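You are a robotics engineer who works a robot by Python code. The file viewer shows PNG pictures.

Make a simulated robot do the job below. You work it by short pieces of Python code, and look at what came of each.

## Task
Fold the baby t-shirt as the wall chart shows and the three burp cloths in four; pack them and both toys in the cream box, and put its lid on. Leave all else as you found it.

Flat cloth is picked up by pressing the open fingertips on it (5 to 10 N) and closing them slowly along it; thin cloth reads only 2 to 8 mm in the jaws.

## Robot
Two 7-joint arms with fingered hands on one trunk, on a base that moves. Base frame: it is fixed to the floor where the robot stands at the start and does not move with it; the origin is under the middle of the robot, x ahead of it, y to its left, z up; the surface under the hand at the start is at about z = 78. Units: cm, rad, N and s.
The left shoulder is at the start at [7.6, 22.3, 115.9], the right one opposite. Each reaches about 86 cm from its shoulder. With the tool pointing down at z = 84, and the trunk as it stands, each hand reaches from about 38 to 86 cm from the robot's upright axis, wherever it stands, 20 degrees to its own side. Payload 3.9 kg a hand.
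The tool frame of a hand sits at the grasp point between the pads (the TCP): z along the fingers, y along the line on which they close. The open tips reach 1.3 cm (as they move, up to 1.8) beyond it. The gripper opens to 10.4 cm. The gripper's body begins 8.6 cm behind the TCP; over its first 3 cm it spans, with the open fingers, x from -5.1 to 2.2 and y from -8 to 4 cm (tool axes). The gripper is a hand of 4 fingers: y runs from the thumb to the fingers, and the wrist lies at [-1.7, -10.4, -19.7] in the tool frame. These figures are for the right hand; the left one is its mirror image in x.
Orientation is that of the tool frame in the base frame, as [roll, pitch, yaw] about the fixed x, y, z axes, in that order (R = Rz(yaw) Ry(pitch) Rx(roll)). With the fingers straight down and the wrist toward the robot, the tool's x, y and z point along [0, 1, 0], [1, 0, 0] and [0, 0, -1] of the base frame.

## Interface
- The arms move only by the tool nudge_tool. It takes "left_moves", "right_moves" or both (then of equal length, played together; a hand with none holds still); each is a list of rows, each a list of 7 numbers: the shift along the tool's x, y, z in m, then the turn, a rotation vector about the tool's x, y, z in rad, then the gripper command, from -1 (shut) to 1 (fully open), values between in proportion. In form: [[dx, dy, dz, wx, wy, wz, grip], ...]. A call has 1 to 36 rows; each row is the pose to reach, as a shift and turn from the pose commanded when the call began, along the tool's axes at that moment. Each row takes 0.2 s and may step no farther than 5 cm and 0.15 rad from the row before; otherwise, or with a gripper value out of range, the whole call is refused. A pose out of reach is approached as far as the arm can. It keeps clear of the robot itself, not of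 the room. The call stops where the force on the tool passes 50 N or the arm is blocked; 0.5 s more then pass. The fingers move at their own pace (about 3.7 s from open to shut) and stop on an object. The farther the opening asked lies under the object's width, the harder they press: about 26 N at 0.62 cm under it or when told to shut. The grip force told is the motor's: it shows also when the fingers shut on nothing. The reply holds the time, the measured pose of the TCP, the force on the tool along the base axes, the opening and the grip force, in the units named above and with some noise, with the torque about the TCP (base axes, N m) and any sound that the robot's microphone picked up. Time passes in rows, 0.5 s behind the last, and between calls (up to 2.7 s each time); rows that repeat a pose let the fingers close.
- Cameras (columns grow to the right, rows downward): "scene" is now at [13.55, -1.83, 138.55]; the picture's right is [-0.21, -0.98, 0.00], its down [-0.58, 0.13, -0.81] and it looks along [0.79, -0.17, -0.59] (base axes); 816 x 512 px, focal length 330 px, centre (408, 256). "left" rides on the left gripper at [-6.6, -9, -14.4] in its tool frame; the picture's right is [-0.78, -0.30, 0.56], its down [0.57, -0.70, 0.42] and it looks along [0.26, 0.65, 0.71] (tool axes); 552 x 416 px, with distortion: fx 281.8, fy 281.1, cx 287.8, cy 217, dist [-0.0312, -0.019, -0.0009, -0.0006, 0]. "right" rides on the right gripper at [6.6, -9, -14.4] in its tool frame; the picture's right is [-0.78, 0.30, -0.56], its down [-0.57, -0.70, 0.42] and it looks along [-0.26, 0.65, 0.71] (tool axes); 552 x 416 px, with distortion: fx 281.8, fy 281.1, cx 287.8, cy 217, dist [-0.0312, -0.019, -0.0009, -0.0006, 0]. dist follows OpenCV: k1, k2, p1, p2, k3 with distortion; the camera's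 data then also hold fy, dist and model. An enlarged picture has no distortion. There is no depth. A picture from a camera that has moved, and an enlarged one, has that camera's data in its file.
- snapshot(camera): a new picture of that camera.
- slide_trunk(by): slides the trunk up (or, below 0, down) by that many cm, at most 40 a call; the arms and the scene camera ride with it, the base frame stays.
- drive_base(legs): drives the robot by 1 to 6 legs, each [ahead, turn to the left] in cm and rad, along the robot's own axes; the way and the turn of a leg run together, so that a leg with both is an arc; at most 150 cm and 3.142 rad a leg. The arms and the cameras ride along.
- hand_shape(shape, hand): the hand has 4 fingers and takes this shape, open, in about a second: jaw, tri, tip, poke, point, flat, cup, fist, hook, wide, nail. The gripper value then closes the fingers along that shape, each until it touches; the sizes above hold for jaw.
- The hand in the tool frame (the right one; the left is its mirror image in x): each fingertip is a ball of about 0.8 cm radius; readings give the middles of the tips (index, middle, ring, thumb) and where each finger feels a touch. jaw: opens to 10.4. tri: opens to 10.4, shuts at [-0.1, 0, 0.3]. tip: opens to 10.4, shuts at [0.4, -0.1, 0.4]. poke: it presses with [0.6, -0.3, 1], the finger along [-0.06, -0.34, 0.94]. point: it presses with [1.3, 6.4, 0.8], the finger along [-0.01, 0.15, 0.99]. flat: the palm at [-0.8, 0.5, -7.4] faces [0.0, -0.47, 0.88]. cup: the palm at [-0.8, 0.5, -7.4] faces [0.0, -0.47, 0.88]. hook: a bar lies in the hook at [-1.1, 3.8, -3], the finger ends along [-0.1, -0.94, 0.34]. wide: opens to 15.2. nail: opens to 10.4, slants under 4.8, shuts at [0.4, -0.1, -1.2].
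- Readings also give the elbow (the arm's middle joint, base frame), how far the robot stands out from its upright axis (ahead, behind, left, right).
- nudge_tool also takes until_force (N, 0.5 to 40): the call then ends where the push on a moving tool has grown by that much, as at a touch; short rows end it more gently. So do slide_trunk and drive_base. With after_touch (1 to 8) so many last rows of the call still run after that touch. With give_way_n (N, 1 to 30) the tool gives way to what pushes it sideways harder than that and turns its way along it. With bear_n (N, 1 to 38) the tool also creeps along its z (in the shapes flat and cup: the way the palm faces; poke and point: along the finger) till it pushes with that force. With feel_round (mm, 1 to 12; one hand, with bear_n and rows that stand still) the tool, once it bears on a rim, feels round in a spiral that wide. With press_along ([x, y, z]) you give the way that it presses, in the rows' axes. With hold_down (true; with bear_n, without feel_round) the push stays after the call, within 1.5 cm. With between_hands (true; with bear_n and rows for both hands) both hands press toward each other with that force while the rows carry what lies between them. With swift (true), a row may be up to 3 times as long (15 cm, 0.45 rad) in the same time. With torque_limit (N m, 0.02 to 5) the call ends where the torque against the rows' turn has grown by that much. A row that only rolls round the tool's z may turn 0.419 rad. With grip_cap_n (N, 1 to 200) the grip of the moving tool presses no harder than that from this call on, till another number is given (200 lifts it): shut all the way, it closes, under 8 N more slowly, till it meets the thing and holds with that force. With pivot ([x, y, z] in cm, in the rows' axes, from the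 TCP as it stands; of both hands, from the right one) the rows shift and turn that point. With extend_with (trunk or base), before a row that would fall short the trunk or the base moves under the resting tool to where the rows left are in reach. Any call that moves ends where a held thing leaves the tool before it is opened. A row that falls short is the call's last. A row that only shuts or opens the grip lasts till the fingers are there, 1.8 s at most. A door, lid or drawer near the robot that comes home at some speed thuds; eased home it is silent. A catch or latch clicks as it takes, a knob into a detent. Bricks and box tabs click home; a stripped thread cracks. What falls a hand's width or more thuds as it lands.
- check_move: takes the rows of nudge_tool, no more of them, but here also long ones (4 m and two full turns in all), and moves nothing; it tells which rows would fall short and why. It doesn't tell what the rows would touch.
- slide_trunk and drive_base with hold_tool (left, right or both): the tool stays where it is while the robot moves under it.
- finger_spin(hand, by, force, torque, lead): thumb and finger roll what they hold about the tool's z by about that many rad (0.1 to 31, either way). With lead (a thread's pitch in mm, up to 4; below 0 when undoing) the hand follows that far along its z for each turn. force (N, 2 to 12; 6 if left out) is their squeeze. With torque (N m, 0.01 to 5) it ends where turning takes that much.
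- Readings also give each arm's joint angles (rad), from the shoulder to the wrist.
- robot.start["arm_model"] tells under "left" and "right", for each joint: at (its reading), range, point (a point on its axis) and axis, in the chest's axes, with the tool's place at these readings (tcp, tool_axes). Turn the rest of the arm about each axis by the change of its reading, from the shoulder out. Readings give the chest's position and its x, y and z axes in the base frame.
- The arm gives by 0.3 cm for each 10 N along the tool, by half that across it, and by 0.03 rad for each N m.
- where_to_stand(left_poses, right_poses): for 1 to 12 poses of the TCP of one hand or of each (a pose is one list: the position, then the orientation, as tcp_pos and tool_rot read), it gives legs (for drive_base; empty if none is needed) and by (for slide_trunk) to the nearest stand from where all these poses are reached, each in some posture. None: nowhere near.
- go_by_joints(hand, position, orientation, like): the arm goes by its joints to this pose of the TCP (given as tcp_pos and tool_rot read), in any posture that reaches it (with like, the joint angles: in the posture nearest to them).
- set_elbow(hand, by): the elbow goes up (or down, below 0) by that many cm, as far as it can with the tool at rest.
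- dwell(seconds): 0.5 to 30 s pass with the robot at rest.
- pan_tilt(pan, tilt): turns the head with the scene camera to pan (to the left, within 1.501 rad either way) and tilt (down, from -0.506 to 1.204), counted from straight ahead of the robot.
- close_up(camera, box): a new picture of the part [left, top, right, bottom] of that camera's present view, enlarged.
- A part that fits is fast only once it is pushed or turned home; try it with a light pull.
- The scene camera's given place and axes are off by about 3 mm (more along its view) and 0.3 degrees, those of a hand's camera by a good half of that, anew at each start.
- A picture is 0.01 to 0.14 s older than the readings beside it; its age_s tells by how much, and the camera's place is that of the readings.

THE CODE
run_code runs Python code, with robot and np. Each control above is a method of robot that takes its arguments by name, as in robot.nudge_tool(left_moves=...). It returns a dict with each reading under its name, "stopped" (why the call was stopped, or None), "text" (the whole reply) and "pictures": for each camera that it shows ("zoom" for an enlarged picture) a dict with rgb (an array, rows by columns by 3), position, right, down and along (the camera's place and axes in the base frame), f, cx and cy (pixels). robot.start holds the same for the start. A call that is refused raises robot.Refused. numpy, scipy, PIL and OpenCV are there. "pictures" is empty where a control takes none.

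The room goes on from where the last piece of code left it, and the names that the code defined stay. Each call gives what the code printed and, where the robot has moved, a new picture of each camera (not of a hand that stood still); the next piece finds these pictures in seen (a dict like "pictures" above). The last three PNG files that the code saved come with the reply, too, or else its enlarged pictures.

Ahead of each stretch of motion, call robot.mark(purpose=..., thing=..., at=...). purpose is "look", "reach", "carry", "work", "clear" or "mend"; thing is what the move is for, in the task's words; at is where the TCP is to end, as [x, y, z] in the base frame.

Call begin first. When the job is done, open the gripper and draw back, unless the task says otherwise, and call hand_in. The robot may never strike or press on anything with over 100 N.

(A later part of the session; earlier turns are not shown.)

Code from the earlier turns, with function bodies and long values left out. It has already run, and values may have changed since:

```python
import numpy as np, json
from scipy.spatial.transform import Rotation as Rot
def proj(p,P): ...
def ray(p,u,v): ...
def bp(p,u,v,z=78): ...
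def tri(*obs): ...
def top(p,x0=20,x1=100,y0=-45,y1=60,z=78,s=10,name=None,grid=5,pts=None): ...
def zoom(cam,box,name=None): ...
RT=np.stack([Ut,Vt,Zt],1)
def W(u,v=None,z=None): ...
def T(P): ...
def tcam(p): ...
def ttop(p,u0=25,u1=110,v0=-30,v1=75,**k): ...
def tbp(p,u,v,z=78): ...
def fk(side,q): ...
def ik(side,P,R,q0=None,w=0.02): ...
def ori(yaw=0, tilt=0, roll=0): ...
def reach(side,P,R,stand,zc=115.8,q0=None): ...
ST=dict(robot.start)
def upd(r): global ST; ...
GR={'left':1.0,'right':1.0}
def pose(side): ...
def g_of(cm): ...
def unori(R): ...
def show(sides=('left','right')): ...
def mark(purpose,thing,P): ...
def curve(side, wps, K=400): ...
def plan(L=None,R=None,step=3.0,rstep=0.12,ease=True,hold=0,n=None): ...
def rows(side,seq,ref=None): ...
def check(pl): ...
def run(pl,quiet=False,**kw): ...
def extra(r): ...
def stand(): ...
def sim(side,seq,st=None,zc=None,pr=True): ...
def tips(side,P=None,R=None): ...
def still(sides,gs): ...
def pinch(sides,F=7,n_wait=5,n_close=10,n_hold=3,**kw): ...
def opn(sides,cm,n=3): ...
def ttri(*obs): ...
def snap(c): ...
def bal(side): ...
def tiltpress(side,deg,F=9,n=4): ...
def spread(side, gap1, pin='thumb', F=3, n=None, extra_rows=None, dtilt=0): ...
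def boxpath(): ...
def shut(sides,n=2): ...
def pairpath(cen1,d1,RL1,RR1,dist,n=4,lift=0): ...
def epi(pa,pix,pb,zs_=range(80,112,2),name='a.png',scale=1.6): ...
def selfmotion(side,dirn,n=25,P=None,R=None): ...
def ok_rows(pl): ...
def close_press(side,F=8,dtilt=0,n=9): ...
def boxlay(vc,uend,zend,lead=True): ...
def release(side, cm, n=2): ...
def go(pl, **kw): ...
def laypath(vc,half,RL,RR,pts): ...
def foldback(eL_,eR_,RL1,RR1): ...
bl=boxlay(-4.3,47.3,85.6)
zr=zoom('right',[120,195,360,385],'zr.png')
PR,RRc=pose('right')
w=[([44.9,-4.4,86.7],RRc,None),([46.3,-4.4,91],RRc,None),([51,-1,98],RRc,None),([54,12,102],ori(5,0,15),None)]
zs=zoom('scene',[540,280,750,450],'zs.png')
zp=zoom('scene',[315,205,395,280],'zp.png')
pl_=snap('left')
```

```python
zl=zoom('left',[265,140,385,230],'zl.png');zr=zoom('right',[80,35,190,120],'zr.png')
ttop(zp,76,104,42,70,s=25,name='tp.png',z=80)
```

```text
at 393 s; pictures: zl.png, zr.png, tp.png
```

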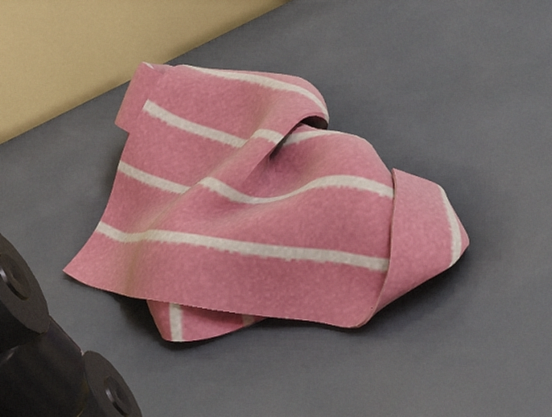

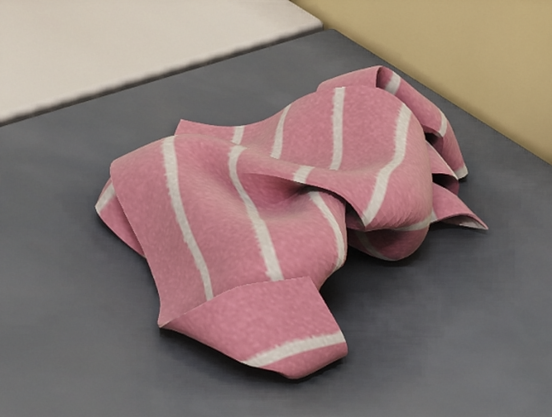

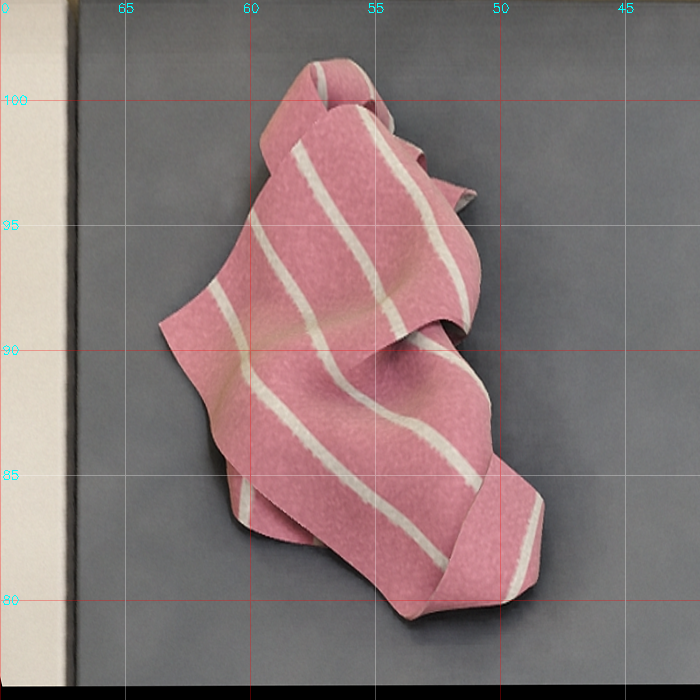

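```python
for n,a,b,c in [('free corner',(63,271),(180,120),(218,250)),('s1 end',(99,226),(240,126),(272,222)),('s1 flap',(387,265),(210,299),(457,418)),('s2 flap',(392,192),(276,281),(496,361)),('flap corner',(393,168),(308,277),(512,338)),('flap fold',(360,326),(159,326),(417,460)),('flap stripe',(441,190),(342,337),(553,371)),('s1 ridge',(150,234),(167,140),(291,282)),('s2 ridge',(207,183),(237,148),(366,277)),('s3 ridge',(265,133),(304,168),(434,252)),('s3 end',(147,104),(340,88),(362,140)),('s4 end',(190,68),(405,105),(422,117))]:
    X,e=ttri((zl,*a),(zr,*b),(zp,*c));print(n,X.round(1),e.round(2))
```

```text
free corner [92.2 63.7 78.5] [0.28 0.17 0.37]
s1 end [93.3 61.3 79.2] [0.3  0.15 0.4 ]
s1 flap [80.9 51.8 80.4] [0.36 0.09 0.33]
s2 flap [82.9 50.3 81.5] [0.22 0.18 0.35]
flap corner [84.1 49.7 81.6] [0.21 0.22 0.37]
flap fold [80.  53.6 78.6] [0.18 0.16 0.3 ]
flap stripe [84.  48.1 79.6] [0.21 0.18 0.35]
s1 ridge [87.3 59.3 81.5] [0.24 0.38 0.39]
s2 ridge [87.4 56.2 82.4] [0.13 0.15 0.27]
s3 ridge [88.  53.2 83. ] [0.15 0.1  0.22]
s3 end [94.8 56.9 82.9] [0.3  0.16 0.41]
s4 end [96.1 54.4 83. ] [0.36 0.09 0.43]
at 393 s; pictures: none, as the robot has not moved
```

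```python
for zc in (113,116,119):
  for yaw in (25,40,50):
    print(zc,yaw,end=' ');sim('left',[([83.5,53.8,79.3],ori(yaw,0,0))],zc=zc)
Lw=[([68,60,104],ori(15,5,-8),None),([82.5,53.8,105],ori(38,0,0),g_of(5.0))]
Rw=[([57,21,104],ori(-20,0,45),None),([57,27,106],ori(-45,0,85),g_of(5.0))]
pl=plan(L=Lw,R=Rw,step=2.8);print(len(pl['left']),ok_rows(pl))
print({k:v for k,v in ST.items() if 'stand' in k or 'out' in k})
```

```text
113 25 left [84. 54. 79.] err 0.0 elb [41. 64. 97.] wr [73. 51. 99.] ext 58.4 q [ 0.9  0.3 -0.7  1.1  0.2 -1.3  1.1]
113 40 left [84. 54. 79.] err 0.0 elb [42. 62. 98.] wr [74. 48. 99.] ext 59.8 q [ 0.9  0.2 -0.7  0.9  0.1 -1.4  1.4]
113 50 left [84. 54. 79.] err 0.0 elb [ 43.  60. 100.] wr [75. 47. 99.] ext 61.1 q [ 1.   0.2 -0.7  0.8  0.1 -1.5  1.5]
116 25 left [84. 54. 79.] err 0.0 elb [41. 64. 99.] wr [73. 51. 99.] ext 59.2 q [ 0.8  0.3 -0.7  1.   0.2 -1.2  1.1]
116 40 left [84. 54. 79.] err 0.0 elb [ 42.  61. 101.] wr [74. 48. 99.] ext 60.7 q [ 0.9  0.2 -0.7  0.8  0.1 -1.3  1.4]
116 50 left [84. 54. 79.] err 0.0 elb [ 43.  59. 102.] wr [75. 47. 99.] ext 61.9 q [ 1.   0.1 -0.8  0.7  0.1 -1.4  1.5]
119 25 left [84. 54. 79.] err 0.0 elb [ 41.  63. 102.] wr [73. 51. 99.] ext 60.2 q [ 0.8  0.2 -0.7  0.9  0.1 -1.1  1.2]
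119 40 left [84. 54. 79.] err 0.0 elb [ 42.  60. 104.] wr [74. 48. 99.] ext 61.6 q [ 0.9  0.2 -0.8  0.7  0.1 -1.2  1.4]
119 50 left [84. 54. 79.] err 0.0 elb [ 43.  58. 106.] wr [75. 47. 99.] ext 62.8 q [ 1.   0.1 -0.8  0.6  0.2 -1.3  1.6]
15 right hand would fall short: row 5, 6, 7, 8, 9, 10, 11, 12, 13, 14, 15 (row 5: joint 1, 7 at its end (1 is at the shoulder); short by 1.2 cm and 0.087 rad; another posture of the arm reaches the last pose; with extend_with the robot looks for a place from which the rows are in reach)
{"right joints allow a turn about the tool's z of": [1.92, -0.175], 'stands out': [51.0, 24.0, 53.0, 54.0]}
at 393 s; pictures: scene
```

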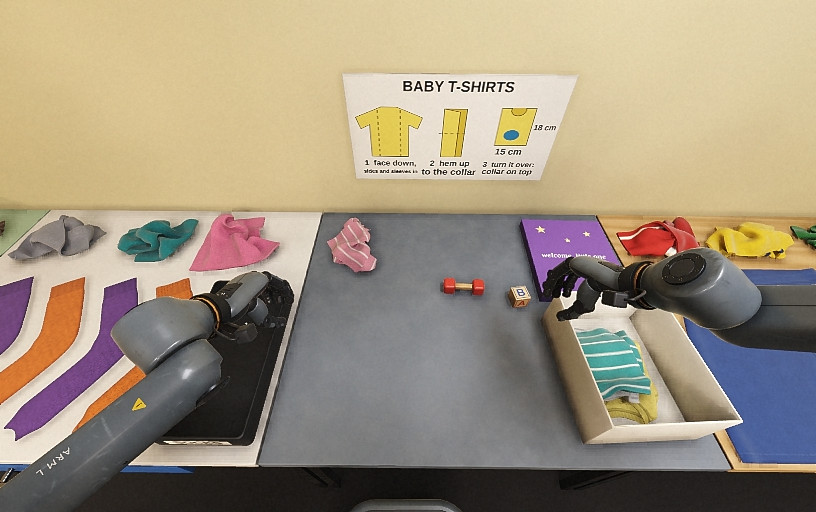

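```python
print(ST['right_joint angles'])
Pw=np.array([58,27,107.]);Rw0=ori(-45,0,85)
q,e=reach('right',Pw,Rw0,stand(),ST['chest position'][2],np.array([-0.1,0.4,-0.6,1.9,1.0,0.2,0.7]));print(q.round(2),e)
q0=np.array(ST['right_joint angles']);st=stand();Rb=Rot.from_euler('z',st[2]).as_matrix()
for s in np.linspace(0,1,7):
    p,R_,pts=fk('right',q0+(q-q0)*s);o_=np.array([st[0],st[1],ST['chest position'][2]])
    print((Rb@p+o_).round(0),(Rb@pts[5]+o_).round(0),(Rb@pts[3]+o_).round(0))
print(RT)
```

```text
[-0.606, 2.19, -0.105, 2.183, -0.405, -0.077, 2.601]
[-0.69 -0.28 -0.41  2.34  0.32 -0.35  0.81] 0.006898200059244848
[ 54.  12. 102.] [ 44.   5. 121.] [ 23.  -8. 145.]
[ 53.  12. 101.] [ 41.   2. 117.] [ 16. -12. 136.]
[52. 13. 99.] [ 38.   3. 112.] [  9. -11. 126.]
[52. 16. 98.] [ 35.   5. 108.] [  4.  -5. 117.]
[53. 21. 98.] [ 34.  10. 105.] [  0.   4. 110.]
[ 55.  25. 101.] [ 35.  16. 105.] [ -0.  15. 107.]
[ 58.  27. 107.] [ 37.  20. 107.] [  2.  27. 107.]
[[ 0.98847022  0.15141537  0.        ]
 [-0.15141537  0.98847022  0.        ]
 [ 0.          0.          1.        ]]
at 393 s; pictures: none, as the robot has not moved
```

```python
Pw=np.array([63,26,107.]);Rw0=ori(-40,0,80)
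q,e=reach('right',Pw,Rw0,stand(),ST['chest position'][2],np.array([-0.1,0.6,-0.5,2.15,0.5,-0.2,1.1]));print(q.round(2),e)
for s in np.linspace(0,1,5):
    p,R_,pts=fk('right',q0+(q-q0)*s)
    print((Rb@p+o_).round(0),(Rb@pts[5]+o_).round(0),(Rb@pts[3]+o_).round(0))
mark('clear','teal burp cloth',Pw)
r=upd(robot.go_by_joints(hand='right',position=[float(a) for a in W(Pw)],orientation=[float(a) for a in Rot.from_matrix(RT@Rw0).as_euler('xyz')],like=[float(a) for a in q]))
show(['right']);print(ST['right_joint angles'])
mark('reach','pink burp cloth',[83.5,53.8,79.5])
pl=plan(L=Lw,step=3.0);print(ok_rows(pl))
r=run(pl)
r=upd(robot.slide_trunk(by=-16));show(['left','right'])
zp=None
ps=snap('scene');c=proj(tcam(ps),[87,55,81]);zp=zoom('scene',[c[0]-55,c[1]-45,c[0]+55,c[1]+35],'zp.png')
zl=zoom('left',[200,170,480,400],'zl.png')
```

```text
[-0.39 -0.03 -0.3   2.22  0.08 -0.44  1.27] 0.004104375822026549
[ 54.  12. 102.] [ 44.   5. 121.] [ 23.  -8. 145.]
[ 57.  12. 103.] [ 42.   2. 117.] [ 14. -12. 132.]
[ 58.  13. 102.] [ 40.   4. 112.] [  8.  -8. 118.]
[ 60.  18. 103.] [ 40.  10. 108.] [  6.   3. 107.]
[ 63.  26. 107.] [ 42.  18. 109.] [  8.  19. 103.]
right P [ 62.98  26.03 107.01] ori [-40.    0.   80.2] gap 3.11 gf 0.0 F [-0.54 -1.09  0.9 ] elb [ 23.  -9. 119.]
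stopped None | base [ 9.37 39.02] 0.006 zc 130.69 t 397.0
[0.187, 1.203, -0.682, 2.327, 2.655, 0.773, -0.124]
every row is in reach
left P [ 82.48  53.79 104.98] ori [38.  -0.2  0.2] gap 4.87 gf 0.0 F [-0.27 -0.24  0.2 ] elb [ 43.  65. 118.]
stopped None | base [ 9.37 39.02] 0.006 zc 130.74 t 399.9
left P [82.43 53.72 89.1 ] ori [37.9 -0.1  0.1] gap 4.87 gf 0.1 F [-0.07 -0.21  0.  ] elb [ 43.  65. 102.]
right P [63.   25.99 91.12] ori [-39.9   0.1  80.3] gap 3.11 gf 0.1 F [-0.64 -1.11  0.7 ] elb [ 23.  -9. 103.]
stopped None | base [ 9.37 39.02] 0.006 zc 114.77 t 402.4
at 402 s; pictures: scene, right, left, zp.png, zl.png
```

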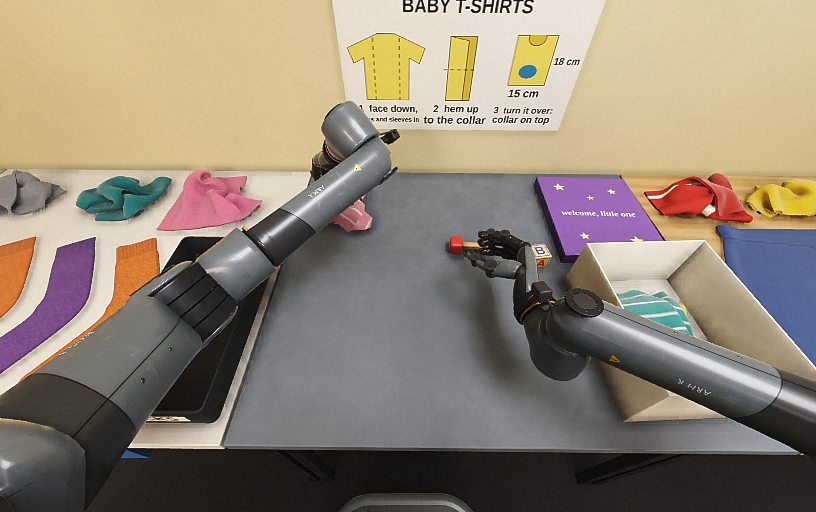

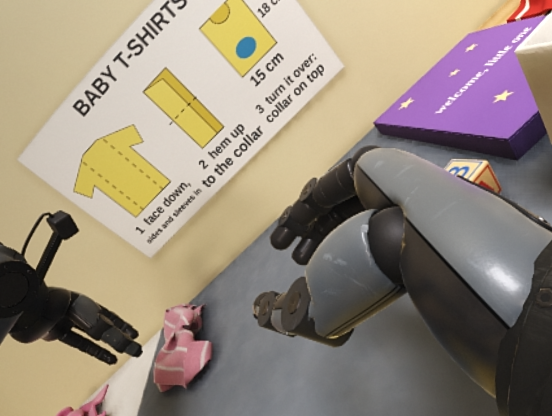

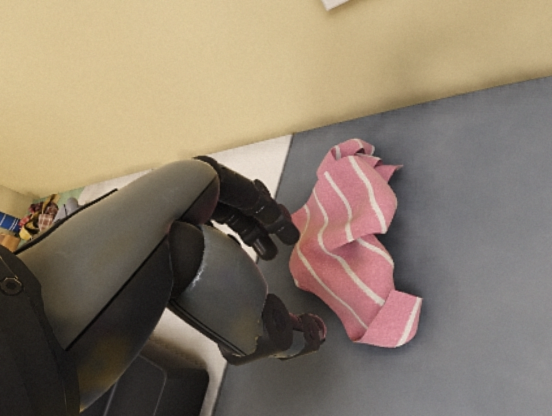

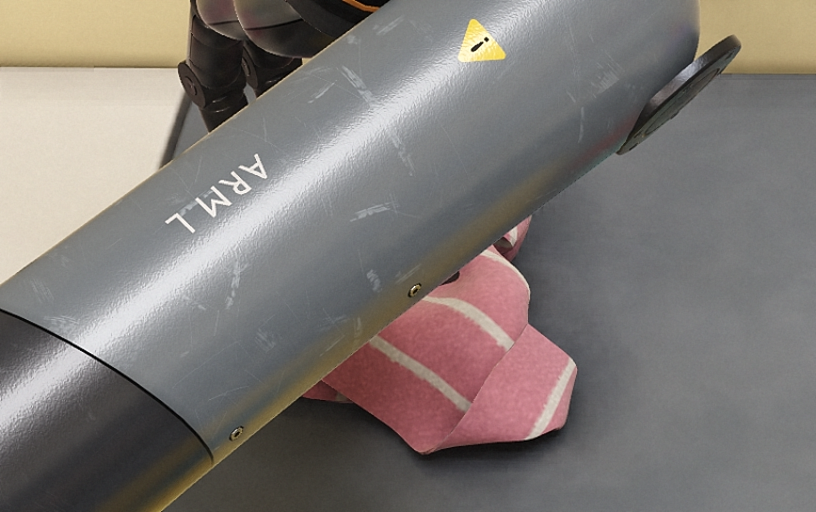

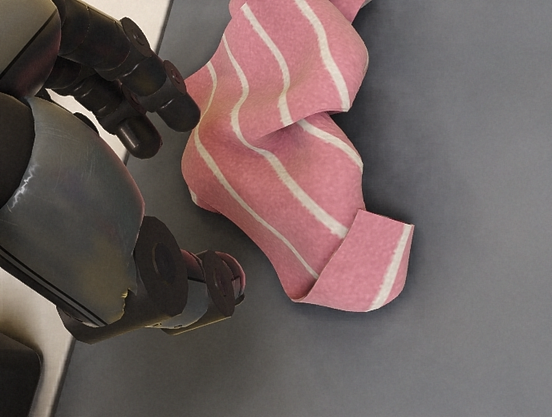

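```python
C=np.array([83.8,53.9,80.6]);Rp=ori(42,0,0)
tp=tips('left',C,Rp);print(tp.round(1),[proj(tcam(zl),t).round(0) for t in tp])
pl=plan(L=[(C+[-0.2,0,3.5],Rp,None),(C,Rp,None)],step=1.6);print(ok_rows(pl))
mark('reach','pink burp cloth',C)
r=run(pl,until_force=6)
r=upd(robot.nudge_tool(**still(['left'],[GR['left']]*7),bear_n=7));show(['left']);bal('left')
zl=zoom('left',[200,170,480,400],'zl.png');zr=zoom('right',[100,290,240,416],'zr.png')
```

```text
[[86.9 55.3 80.2]
 [85.5 56.9 80.2]
 [84.1 58.5 80.6]
 [81.3 51.6 80.2]] [array([266., 143.]), array([237., 165.]), array([203., 184.]), array([316., 262.])]
every row is in reach
left P [83.88 53.93 80.46] ori [42.   0.4 -0.1] gap 4.87 gf 0.1 F [-0.08 -0.11  0.9 ] elb [ 43.  62. 101.]
stopped None | base [ 9.37 39.02] 0.006 zc 114.77 t 406.3
left P [83.92 53.92 79.99] ori [41.9  0.8 -0.2] gap 5.01 gf 0.0 F [0.33 0.46 6.7 ] elb [ 43.  62. 101.]
stopped None | base [ 9.37 39.02] 0.006 zc 114.79 t 408.3
left Fz 6.7 centre of push in tool x,y [1.1 2.7] {} [[-1.03, 3.22, 0.42], [1.19, 3.31, 0.21], [3.22, 3.31, 0.02], [-0.02, -3.44, 0.35]]
at 408 s; pictures: scene, left, zl.png, zr.png
```

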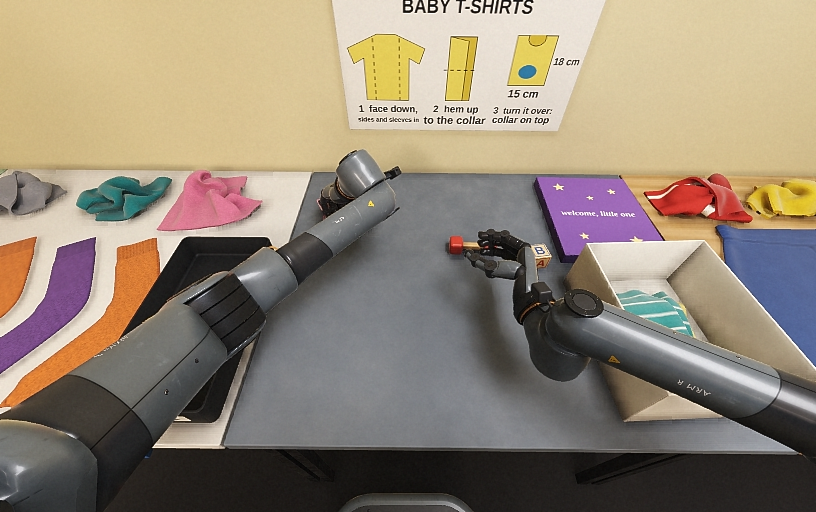

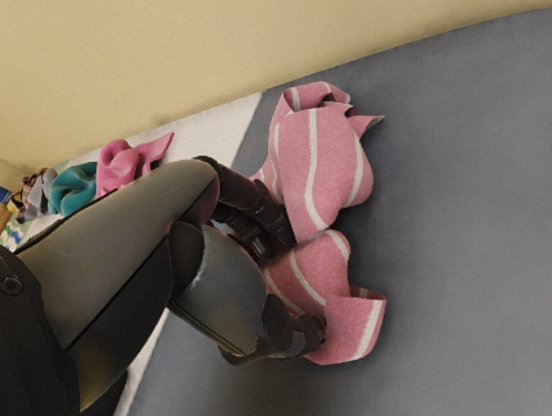

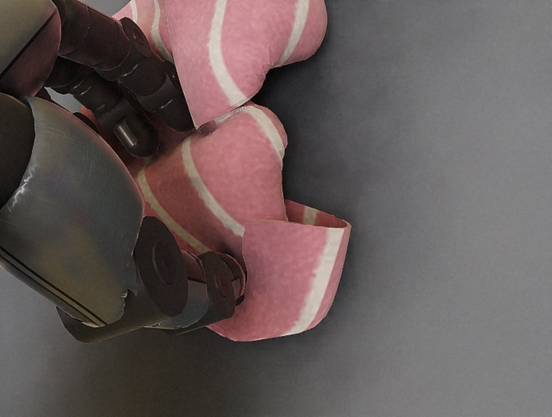

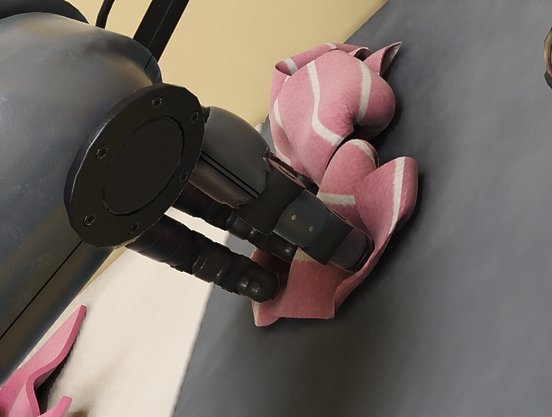

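```python
mark('work','pink burp cloth',C)
close_press('left',7,4.0,n=10)
zl=zoom('left',[200,170,480,400],'zl.png');zr=zoom('right',[100,290,240,416],'zr.png')
```

```text
left P [83.93 53.9  79.84] ori [41.8  4.4 -0.2] gap 1.04 gf 26.2 F [ 0.75 -0.29  7.7 ] elb [ 43.  62. 100.]
stopped None | base [ 9.37 39.02] 0.006 zc 114.78 t 413.2
left Fz 7.7 centre of push in tool x,y [0.2 1.5] {} [[-0.82, 1.47, 0.32], [1.08, 1.52, 0.39], [3.07, 0.87, -0.03], [-0.07, -0.16, -0.12]]
at 413 s; pictures: scene, left, zl.png, zr.png
```

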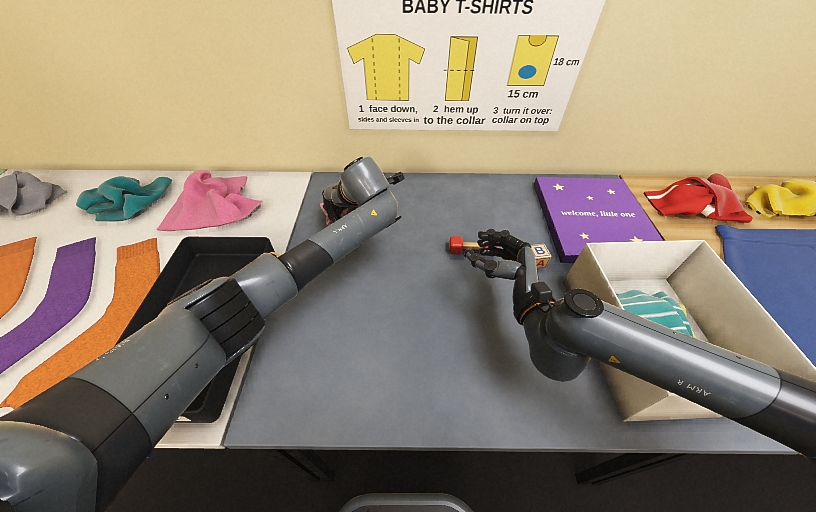

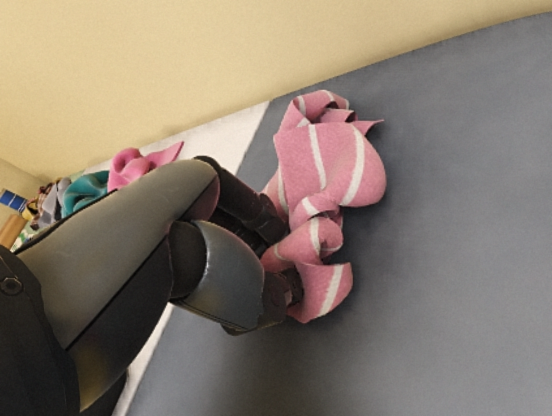

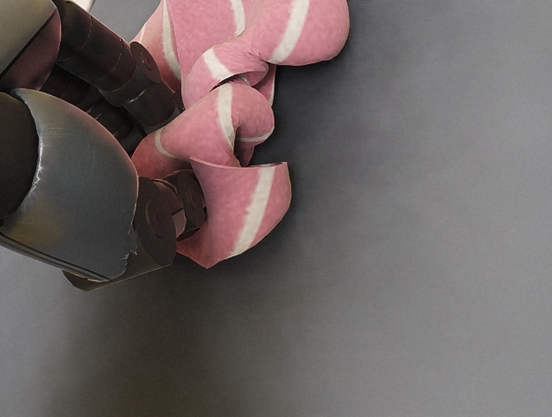

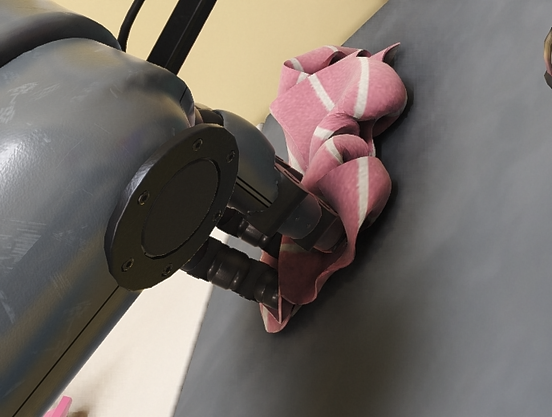

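```python
mark('work','pink burp cloth',[73,45,123])
r=upd(robot.slide_trunk(by=17));show(['left'])
if ST['left_gripper_force']>15:
    w=[([80,51,109],ori(32,14,-4),None),([73,45,123],ori(15,28,-8),None)]
    pl=plan(L=w,step=2.4);print(ok_rows(pl));r=run(pl)
```

```text
left P [83.92 53.92 96.26] ori [41.9  3.9 -0. ] gap 0.95 gf 25.9 F [ 0.13 -0.18 -0.2 ] elb [ 43.  62. 117.]
stopped None | base [ 9.37 39.02] 0.006 zc 131.8 t 415.9
every row is in reach
left P [ 72.86  44.95 123.04] ori [15.1 28.1 -7.8] gap 0.95 gf 25.8 F [ 0.11 -0.08 -0.2 ] elb [ 41.  71. 117.]
stopped None | base [ 9.37 39.02] 0.006 zc 131.88 t 419.6
at 420 s; pictures: scene, right, left
```

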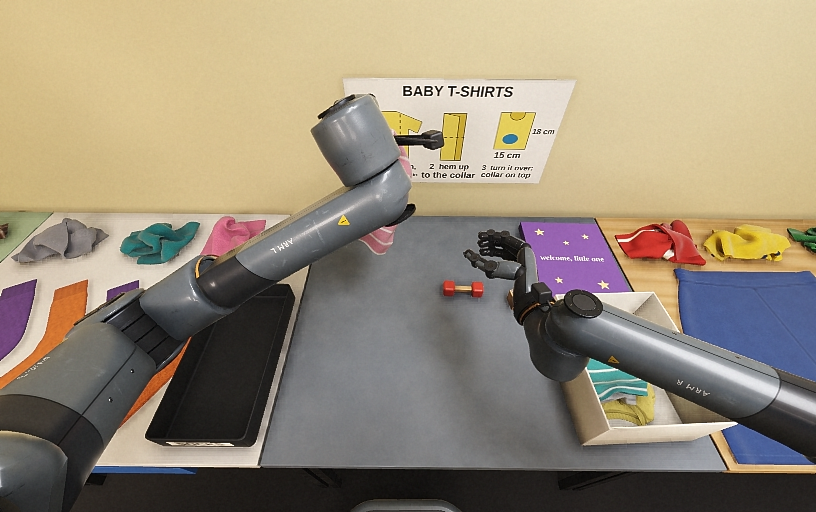

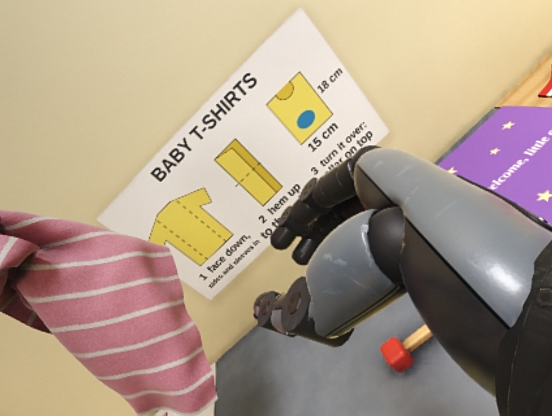

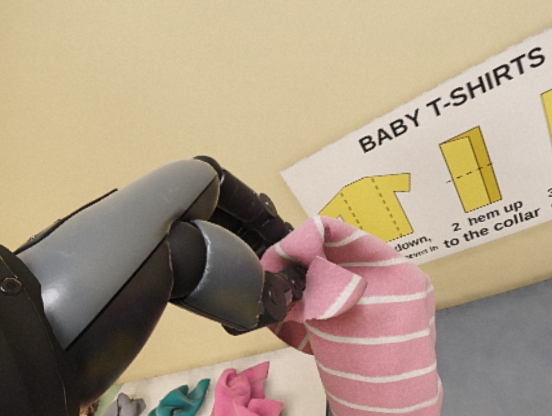

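```python
zs=zoom('scene',[335,190,435,280],'zs.png');zr=zoom('right',[0,190,300,416],'zr.png');zl=zoom('left',[240,190,500,416],'zl.png')
```

```text
at 422 s; pictures: zs.png, zr.png, zl.png
```

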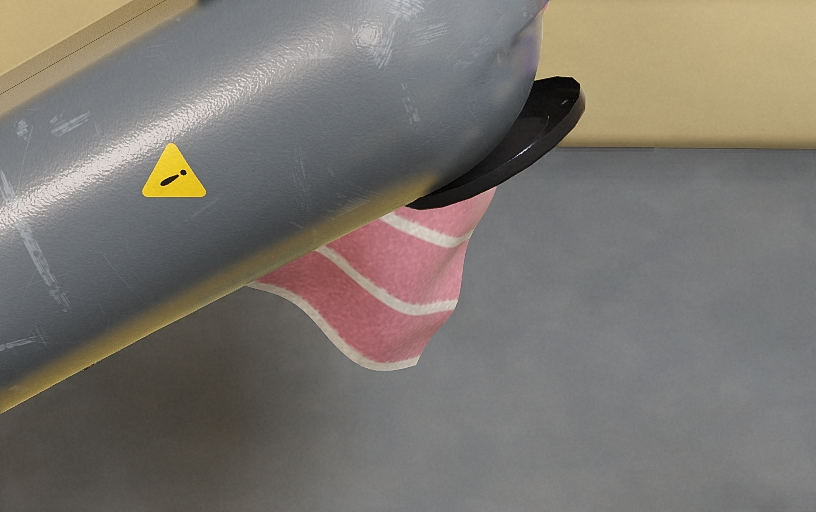

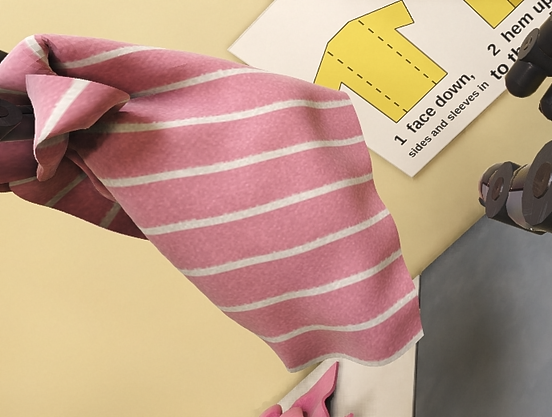

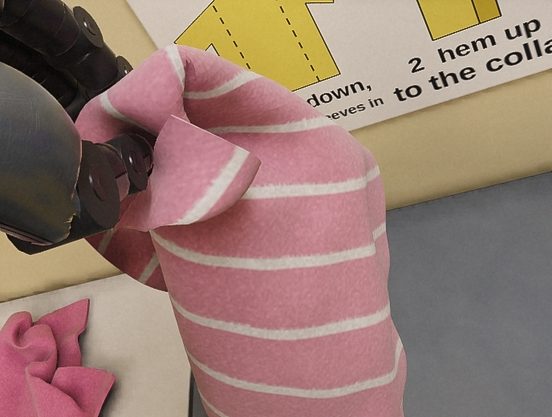

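```python
o={}
for n,a,b in [('D',(417,364),(423,335)),('s1',(457,303),(415,292)),('s2',(470,235),(402,252)),('b1',(375,370),(378,366)),('b2',(310,315),(335,358)),('b3',(250,284),(290,371))]:
    X,e=ttri((zs,*a),(zr,*b));o[n]=X;print(n,X.round(2),e.round(2))
print(tcam(zr)['position'])
for n,a,b in [('s3',(403,350),(388,212)),('s4',(389,307),(372,176)),('s5',(386,228),(365,138)),('s6',(380,170),(352,101))]:
    print(n,ttri((zl,*a),(zr,*b)))
zr2=zoom('right',[140,320,250,410],'zr2.png')
```

```text
D [71.2  44.03 97.55] [0.21 0.21]
s1 [72.44 42.44 99.75] [0.2 0.2]
s2 [ 74.53  41.93 101.51] [0.12 0.12]
b1 [68.87 45.36 99.98] [0.11 0.11]
b2 [ 70.24  47.75 101.63] [0.04 0.04]
b3 [ 70.08  49.79 103.4 ] [0.08 0.08]
[ 47.79204528  21.78765723 117.        ]
s3 (array([ 75.09,  40.36, 104.22]), array([0.05, 0.05]))
s4 (array([ 76.2 ,  39.8 , 106.48]), array([0.41, 0.41]))
s5 (array([ 79.  ,  38.79, 108.24]), array([0.03, 0.03]))
s6 (array([ 80.72,  37.85, 110.58]), array([0.05, 0.05]))
at 422 s; pictures: zr2.png
```

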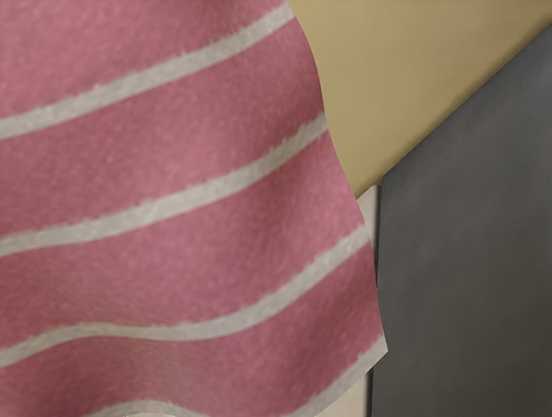

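```python
RL1=ori(-25,28,-8);PL1=np.array([71,44,129.])
for yaw,roll in [(20,130),(20,140),(10,140),(20,150)]:
    RR=ori(yaw,0,roll);G=np.array([69.0,44.2,105.8]);pre=G-7*RR[:,2]
    pl=plan(L=[((pose('left')[0]+PL1)/2,ori(-5,28,-8),None),(PL1,RL1,None),(PL1,RL1,None)],R=[([67,31,102],ori((yaw-40)/2,0,(80+roll)/2),None),(pre,RR,g_of(4.6)),(G,RR,None)],step=2.2,rstep=0.1)
    print(yaw,roll,len(pl['left']),ok_rows(pl)[:200]);sim('right',[([67,31,102],ori((yaw-40)/2,0,(80+roll)/2)),(pre,RR),(G,RR)])
```

```text
20 130 19 right hand would fall short: row 15, 16 (row 15: the arm is stretched; short by 1.4 cm and 0.087 rad; another posture of the arm reaches the last pose; with extend_with the robot looks for a place fro
right [ 67  31 102] err 0.0 elb [ 34.  -3. 118.] wr [53. 15. 95.] ext 51.5 q [ 0.7  1.  -1.5  1.7  1.4  0.9  1.4]
right [ 71.  39. 101.] err 1.1 elb [ 39.  19. 113.] wr [65. 22. 88.] ext 64.3 q [ 0.9  0.1 -2.2  0.4  1.5  1.5  2.4]
right [ 69.  44. 106.] err 0.0 elb [ 43.  16. 118.] wr [64. 27. 92.] ext 62.3 q [ 1.1  0.3 -2.1  0.9  1.5  1.5  2.2]
20 140 20 right hand would fall short: row 15, 16, 17, 18 (row 15: the arm is stretched; short by 1.3 cm and 0.087 rad; another posture of the arm reaches the last pose; with extend_with the robot looks for a p
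right [ 67  31 102] err 0.0 elb [ 34.  -2. 118.] wr [54. 15. 94.] ext 52.7 q [ 0.7  0.9 -1.5  1.6  1.3  1.   1.5]
right [ 71.  40. 100.] err 2.2 elb [ 38.  21. 112.] wr [62. 25. 86.] ext 64.4 q [ 0.9  0.1 -2.1  0.4  1.5  1.6  2.5]
right [ 69.  44. 106.] err 0.0 elb [ 41.  19. 115.] wr [63. 30. 90.] ext 63.6 q [ 1.   0.1 -2.   0.7  1.5  1.6  2.3]
10 140 19 right hand would fall short: row 15, 16 (row 15: the arm is stretched; short by 1.2 cm and 0.07 rad; another posture of the arm reaches the last pose; with extend_with the robot looks for a place from
right [ 67  31 102] err 0.0 elb [ 33.  -2. 116.] wr [52. 16. 94.] ext 51.8 q [ 0.6  0.9 -1.4  1.6  1.4  0.9  1.4]
right [ 70.  40. 100.] err 0.9 elb [ 37.  21. 111.] wr [61. 27. 85.] ext 64.4 q [ 0.8  0.  -1.9  0.4  1.5  1.6  2.4]
right [ 69.  44. 106.] err 0.0 elb [ 42.  17. 115.] wr [61. 31. 90.] ext 62.2 q [ 1.   0.2 -1.9  0.9  1.5  1.5  2.1]
20 150 22 right hand would fall short: row 16, 17, 18, 19, 20, 21 (row 16: the arm is stretched; short by 1.4 cm and 0.105 rad; the last pose is in reach with the trunk moved by -10.0 cm; with extend_with the r
right [ 67  31 102] err 0.0 elb [ 35.  -1. 117.] wr [54. 16. 92.] ext 53.9 q [ 0.7  0.8 -1.5  1.5  1.3  1.1  1.5]
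right [ 70.  41. 100.] err 3.2 elb [ 37.  22. 111.] wr [60. 28. 85.] ext 64.4 q [ 0.8  0.  -2.   0.4  1.5  1.6  2.6]
right [ 69.  44. 106.] err 0.2 elb [ 38.  24. 112.] wr [62. 33. 88.] ext 64.4 q [ 0.9 -0.1 -2.   0.4  1.5  1.6  2.5]
at 422 s; pictures: scene
```

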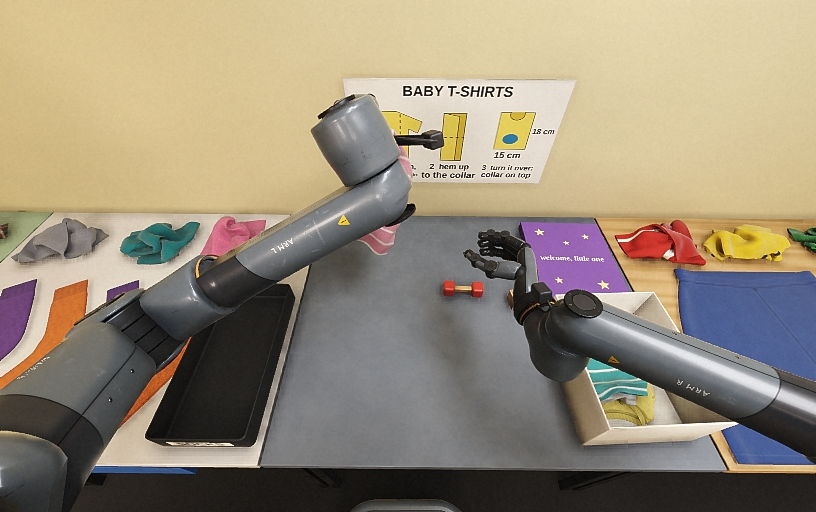

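```python
RL1=ori(-35,28,-8);PL1=np.array([66,44,128.5])
RR=ori(10,0,138);G=np.array([64.2,44.6,105.3]);pre=G-7.5*RR[:,2]
Lw=[((pose('left')[0]+PL1)/2,ori(-10,28,-8),None),(PL1,RL1,None)]
Rw=[([64,31,102],ori(-15,0,108),None),(pre,RR,g_of(4.6))]
pl=plan(L=Lw+[Lw[-1]],R=Rw+[(G+RR[:,2],RR,None)],step=2.2,rstep=0.1);s=ok_rows(pl);print(s)
pl=plan(L=Lw,R=Rw,step=1.3,rstep=0.07);print(len(pl['left']))
if s.startswith('every'):
    mark('reach','pink burp cloth',G)
    r=run(pl);print(ST['right_joint angles'],ST['left_joint angles'])
```

```text
every row is in reach
21
left P [ 66.02  44.01 128.46] ori [-35.   28.4  -8. ] gap 0.95 gf 26.1 F [ 0.21 -0.07 -0.1 ] elb [ 36.  80. 119.]
right P [65.02 39.65 99.75] ori [  9.8  -0.2 137.8] gap 4.54 gf 0.0 F [-1.72 -1.98 -0.1 ] elb [ 34.  14. 108.]
stopped None | base [ 9.37 39.02] 0.006 zc 131.77 t 426.6
[0.604, 0.25, -1.391, 0.768, 0.866, 1.384, 2.206] [0.681, 0.841, -0.361, 2.262, 0.913, -1.115, 0.552]
at 427 s; pictures: scene, right, left
```

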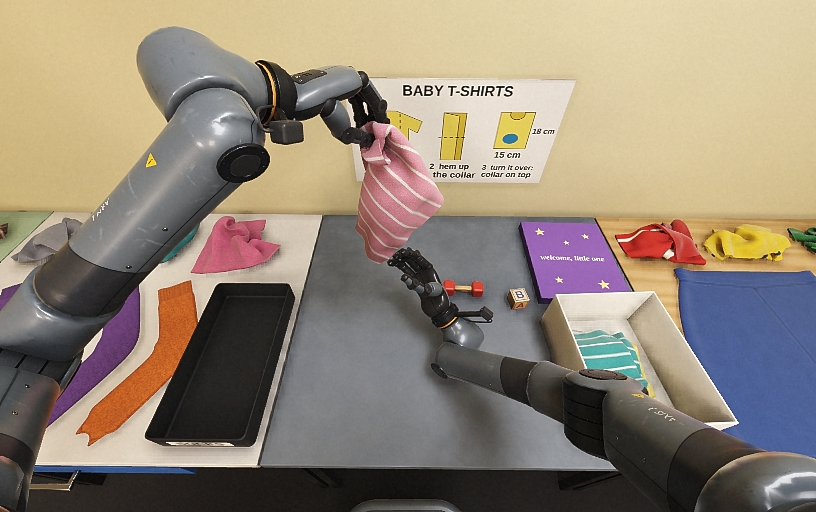

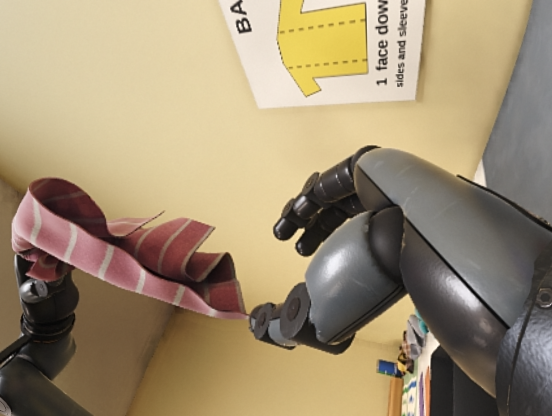

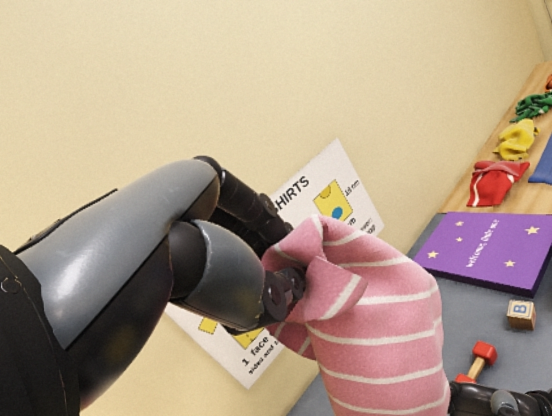

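```python
zs=zoom('scene',[350,215,450,295],'zs.png');zr=zoom('right',[110,190,330,370],'zr.png')
tp=tips('right');print(tp.round(1))
print([proj(tcam(zs),t).round(0) for t in tp]); print([proj(tcam(zr),t).round(0) for t in tp])
```

```text
[[ 68.1  39.8 100.6]
 [ 67.9  41.2  99.3]
 [ 67.6  42.5  97.7]
 [ 61.9  39.3 100. ]]
[array([442., 260.]), array([398., 293.]), array([360., 329.]), array([456., 426.])]
[array([427.,  94.]), array([476., 128.]), array([529., 160.]), array([382., 296.])]
at 427 s; pictures: zs.png, zr.png
```

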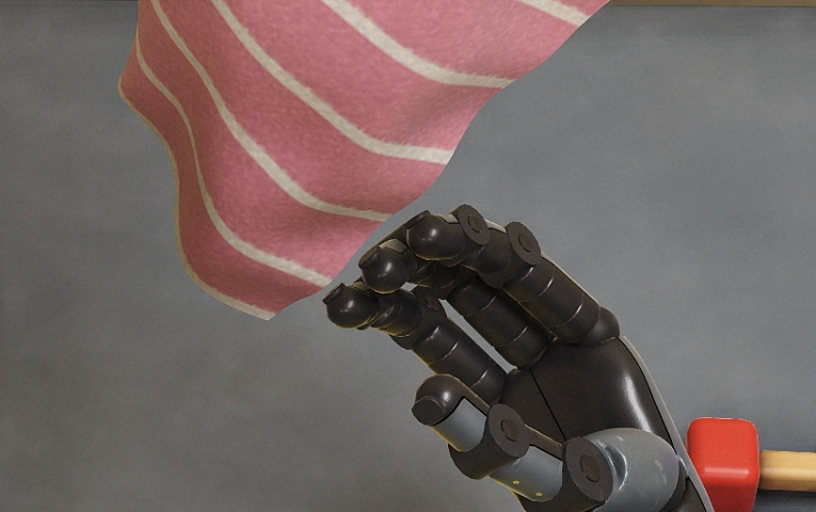

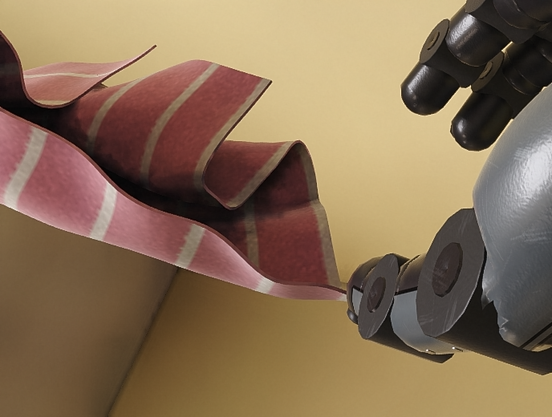

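```python
obs=[(430,237),(385,268),(349,305),(440,398)]
offs=np.array([tbp(zs,x,y,t[2])-t for (x,y),t in zip(obs,tp)]);print(offs.round(2))
off=offs.mean(0)
zs_c=dict(zs);zs_c['position']=np.array(zs['position'])-W(off)
PR,RRc=pose('right')
for n,a,b in [('D',(270,320),(352,293)),('s1',(328,285),(271,281)),('s2',(388,217),(203,227)),('s3',(449,157),(114,188)),('b',(188,272),(322,205))]:
    X,e=ttri((zs_c,*a),(zr,*b));print(n,X.round(2),e.round(2),'tool',(RRc.T@(X-PR)).round(2))
```

```text
[[ 1.04  0.39  0.  ]
 [ 1.09  0.48 -0.  ]
 [ 1.07  0.43  0.  ]
 [ 1.11  0.51  0.  ]]
D [ 62.69  44.45 103.05] [0.16 0.16] tool [-1.59 -1.49  5.88]
s1 [ 62.21  42.59 105.13] [0.07 0.07] tool [ 1.11 -2.28  6.25]
s2 [ 63.04  40.8  107.16] [0.02 0.02] tool [ 3.88 -1.78  6.47]
s3 [ 63.21  39.   109.5 ] [0.02 0.02] tool [ 6.79 -1.93  7.  ]
b [ 64.71  46.09 105.  ] [1.75 1.75] tool [-1.21  0.78  8.19]
at 427 s; pictures: none, as the robot has not moved
```

```python
G=PR+RRc@np.array([0.35,-1.85,7.2]);M=PR+RRc@np.array([0.3,-1.8,3.3])
mark('reach','pink burp cloth',G)
pl=plan(R=[(M,RRc,None),(G,RRc,g_of(3.4))],step=1.2,ease=True)
pl['right']+=[(G,RRc,-1.0)]*7
print(ok_rows(pl));r=run(pl)
zs=zoom('scene',[350,215,450,295],'zs.png');zr=zoom('right',[110,190,330,370],'zr.png')
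```

```text
every row is in reach
right P [ 62.47  43.9  105.27] ori [  9.7  -0.2 137.8] gap 0.0 gf 25.7 F [-1.7  -2.08  0.1 ] elb [ 33.   9. 109.]
stopped None | base [ 9.37 39.02] 0.006 zc 131.82 t 432.2
at 432 s; pictures: scene, right, zs.png, zr.png
```

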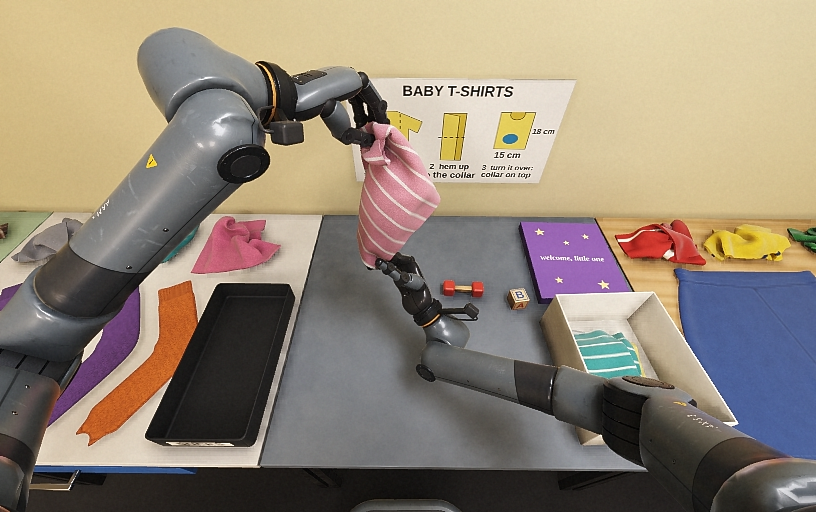

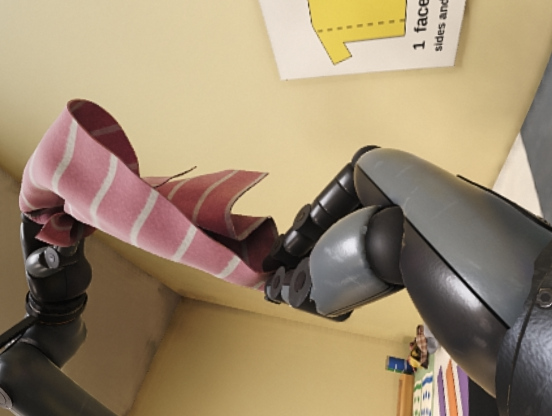

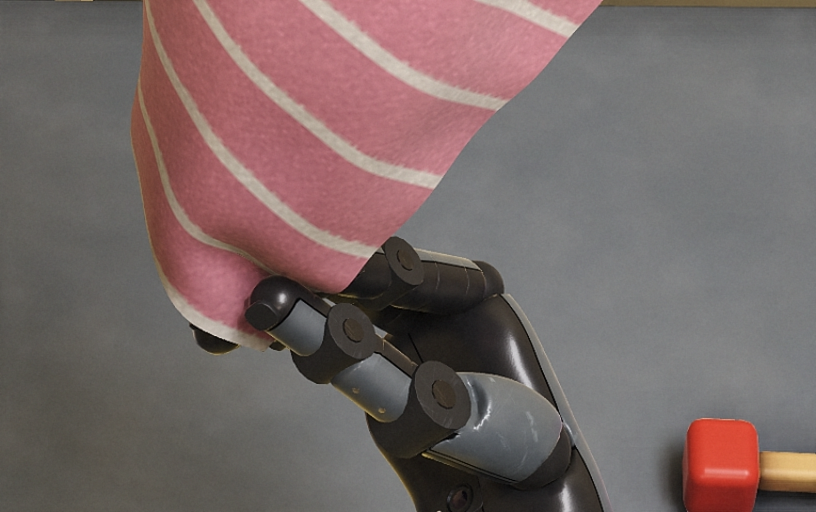

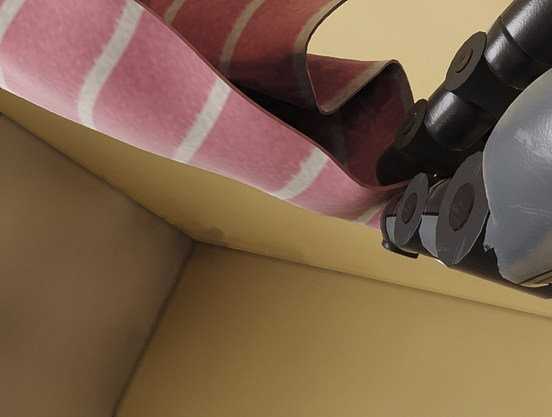

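```python
Rw=[([63,38.5,110],ori(15,-8,85),None),([65,36,117],ori(24,-12,40),None),([66,37,121.5],ori(35,-12,0),None)]
Lw=[([65,55,123],ori(-20,18,-25),None),([64,58,112],ori(-8,6,-48),None),([64,52,104],ori(0,0,-62),None)]
pl=plan(L=Lw,R=Rw,step=2.2,rstep=0.115);s=ok_rows(pl);print(len(pl['left']),s)
print([round(float(np.linalg.norm(a[0]-b[0])),1) for a,b in zip(pl['left'],pl['right'])])
if s.startswith('every'):
    mark('work','pink burp cloth',[66,37,121.5])
    r=run(pl);print(ST['right_joint angles'],ST['left_joint angles'])
```

```text
25 every row is in reach
[23.2, 22.9, 22.5, 22.1, 21.9, 21.6, 21.5, 21.3, 21.2, 21.0, 20.8, 20.6, 20.6, 20.9, 21.4, 22.0, 22.5, 22.9, 23.2, 23.3, 23.3, 23.3, 23.2, 23.1, 23.1]
left P [ 63.96  52.02 104.  ] ori [ -0.1  -0.3 -61.8] gap 0.48 gf 26.2 F [ 0.05 -0.3   0.7 ] elb [ 19.  77. 107.]
right P [ 66.02  36.9  121.5 ] ori [ 35.1 -11.9   0. ] gap 0.0 gf 26.2 F [ 0.25  0.34 -0.4 ] elb [ 36.  14. 157.]
stopped None | base [ 9.37 39.02] 0.006 zc 131.82 t 437.7
[2.475, 0.726, -2.56, 1.616, -0.319, 0.609, 2.918] [-0.002, 0.583, -0.155, 2.037, 1.218, -0.836, 0.627]
at 438 s; pictures: scene, right, left
```

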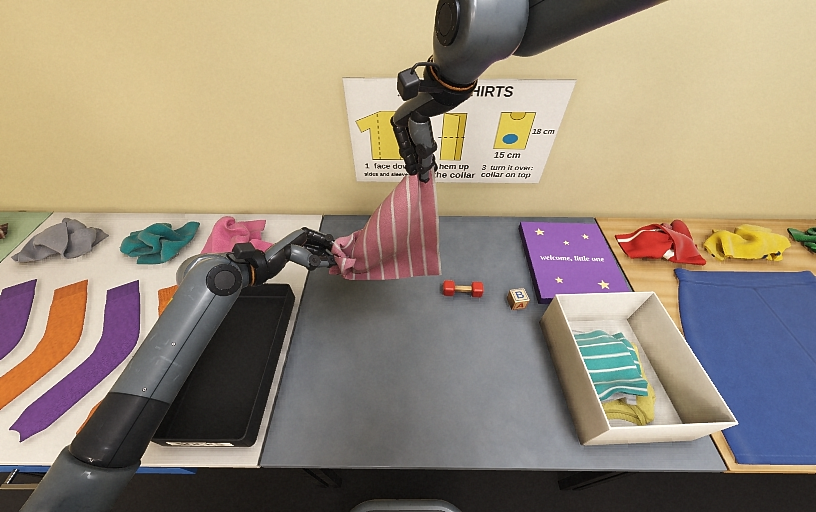

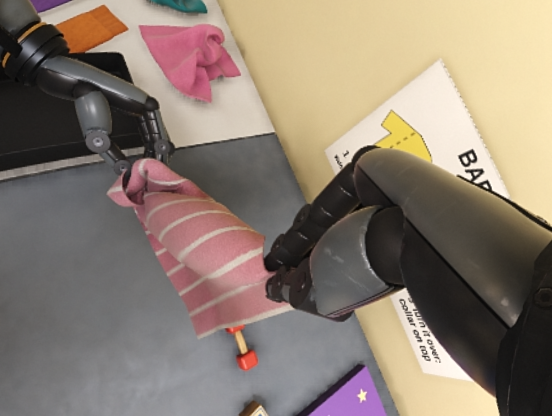

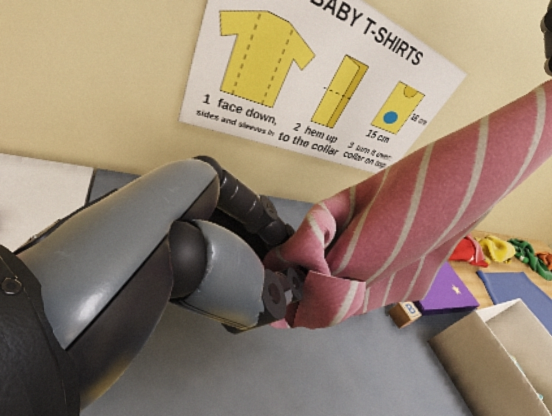

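```python
PL,RLc=pose('left')
mark('clear','pink burp cloth',[64,56,99])
release('left',5.0)
r=go(plan(L=[([63,56,101],RLc,None)],step=1.5))
print(ST['left_finger_gap'])
```

```text
left P [ 62.91  55.97 100.99] ori [ -0.1  -0.3 -61.8] gap 4.98 gf 0.1 F [ 0.14 -0.28  0.4 ] elb [ 17.  78. 108.]
stopped None | base [ 9.37 39.02] 0.006 zc 131.82 t 441.2
4.98
at 441 s; pictures: scene, left
```

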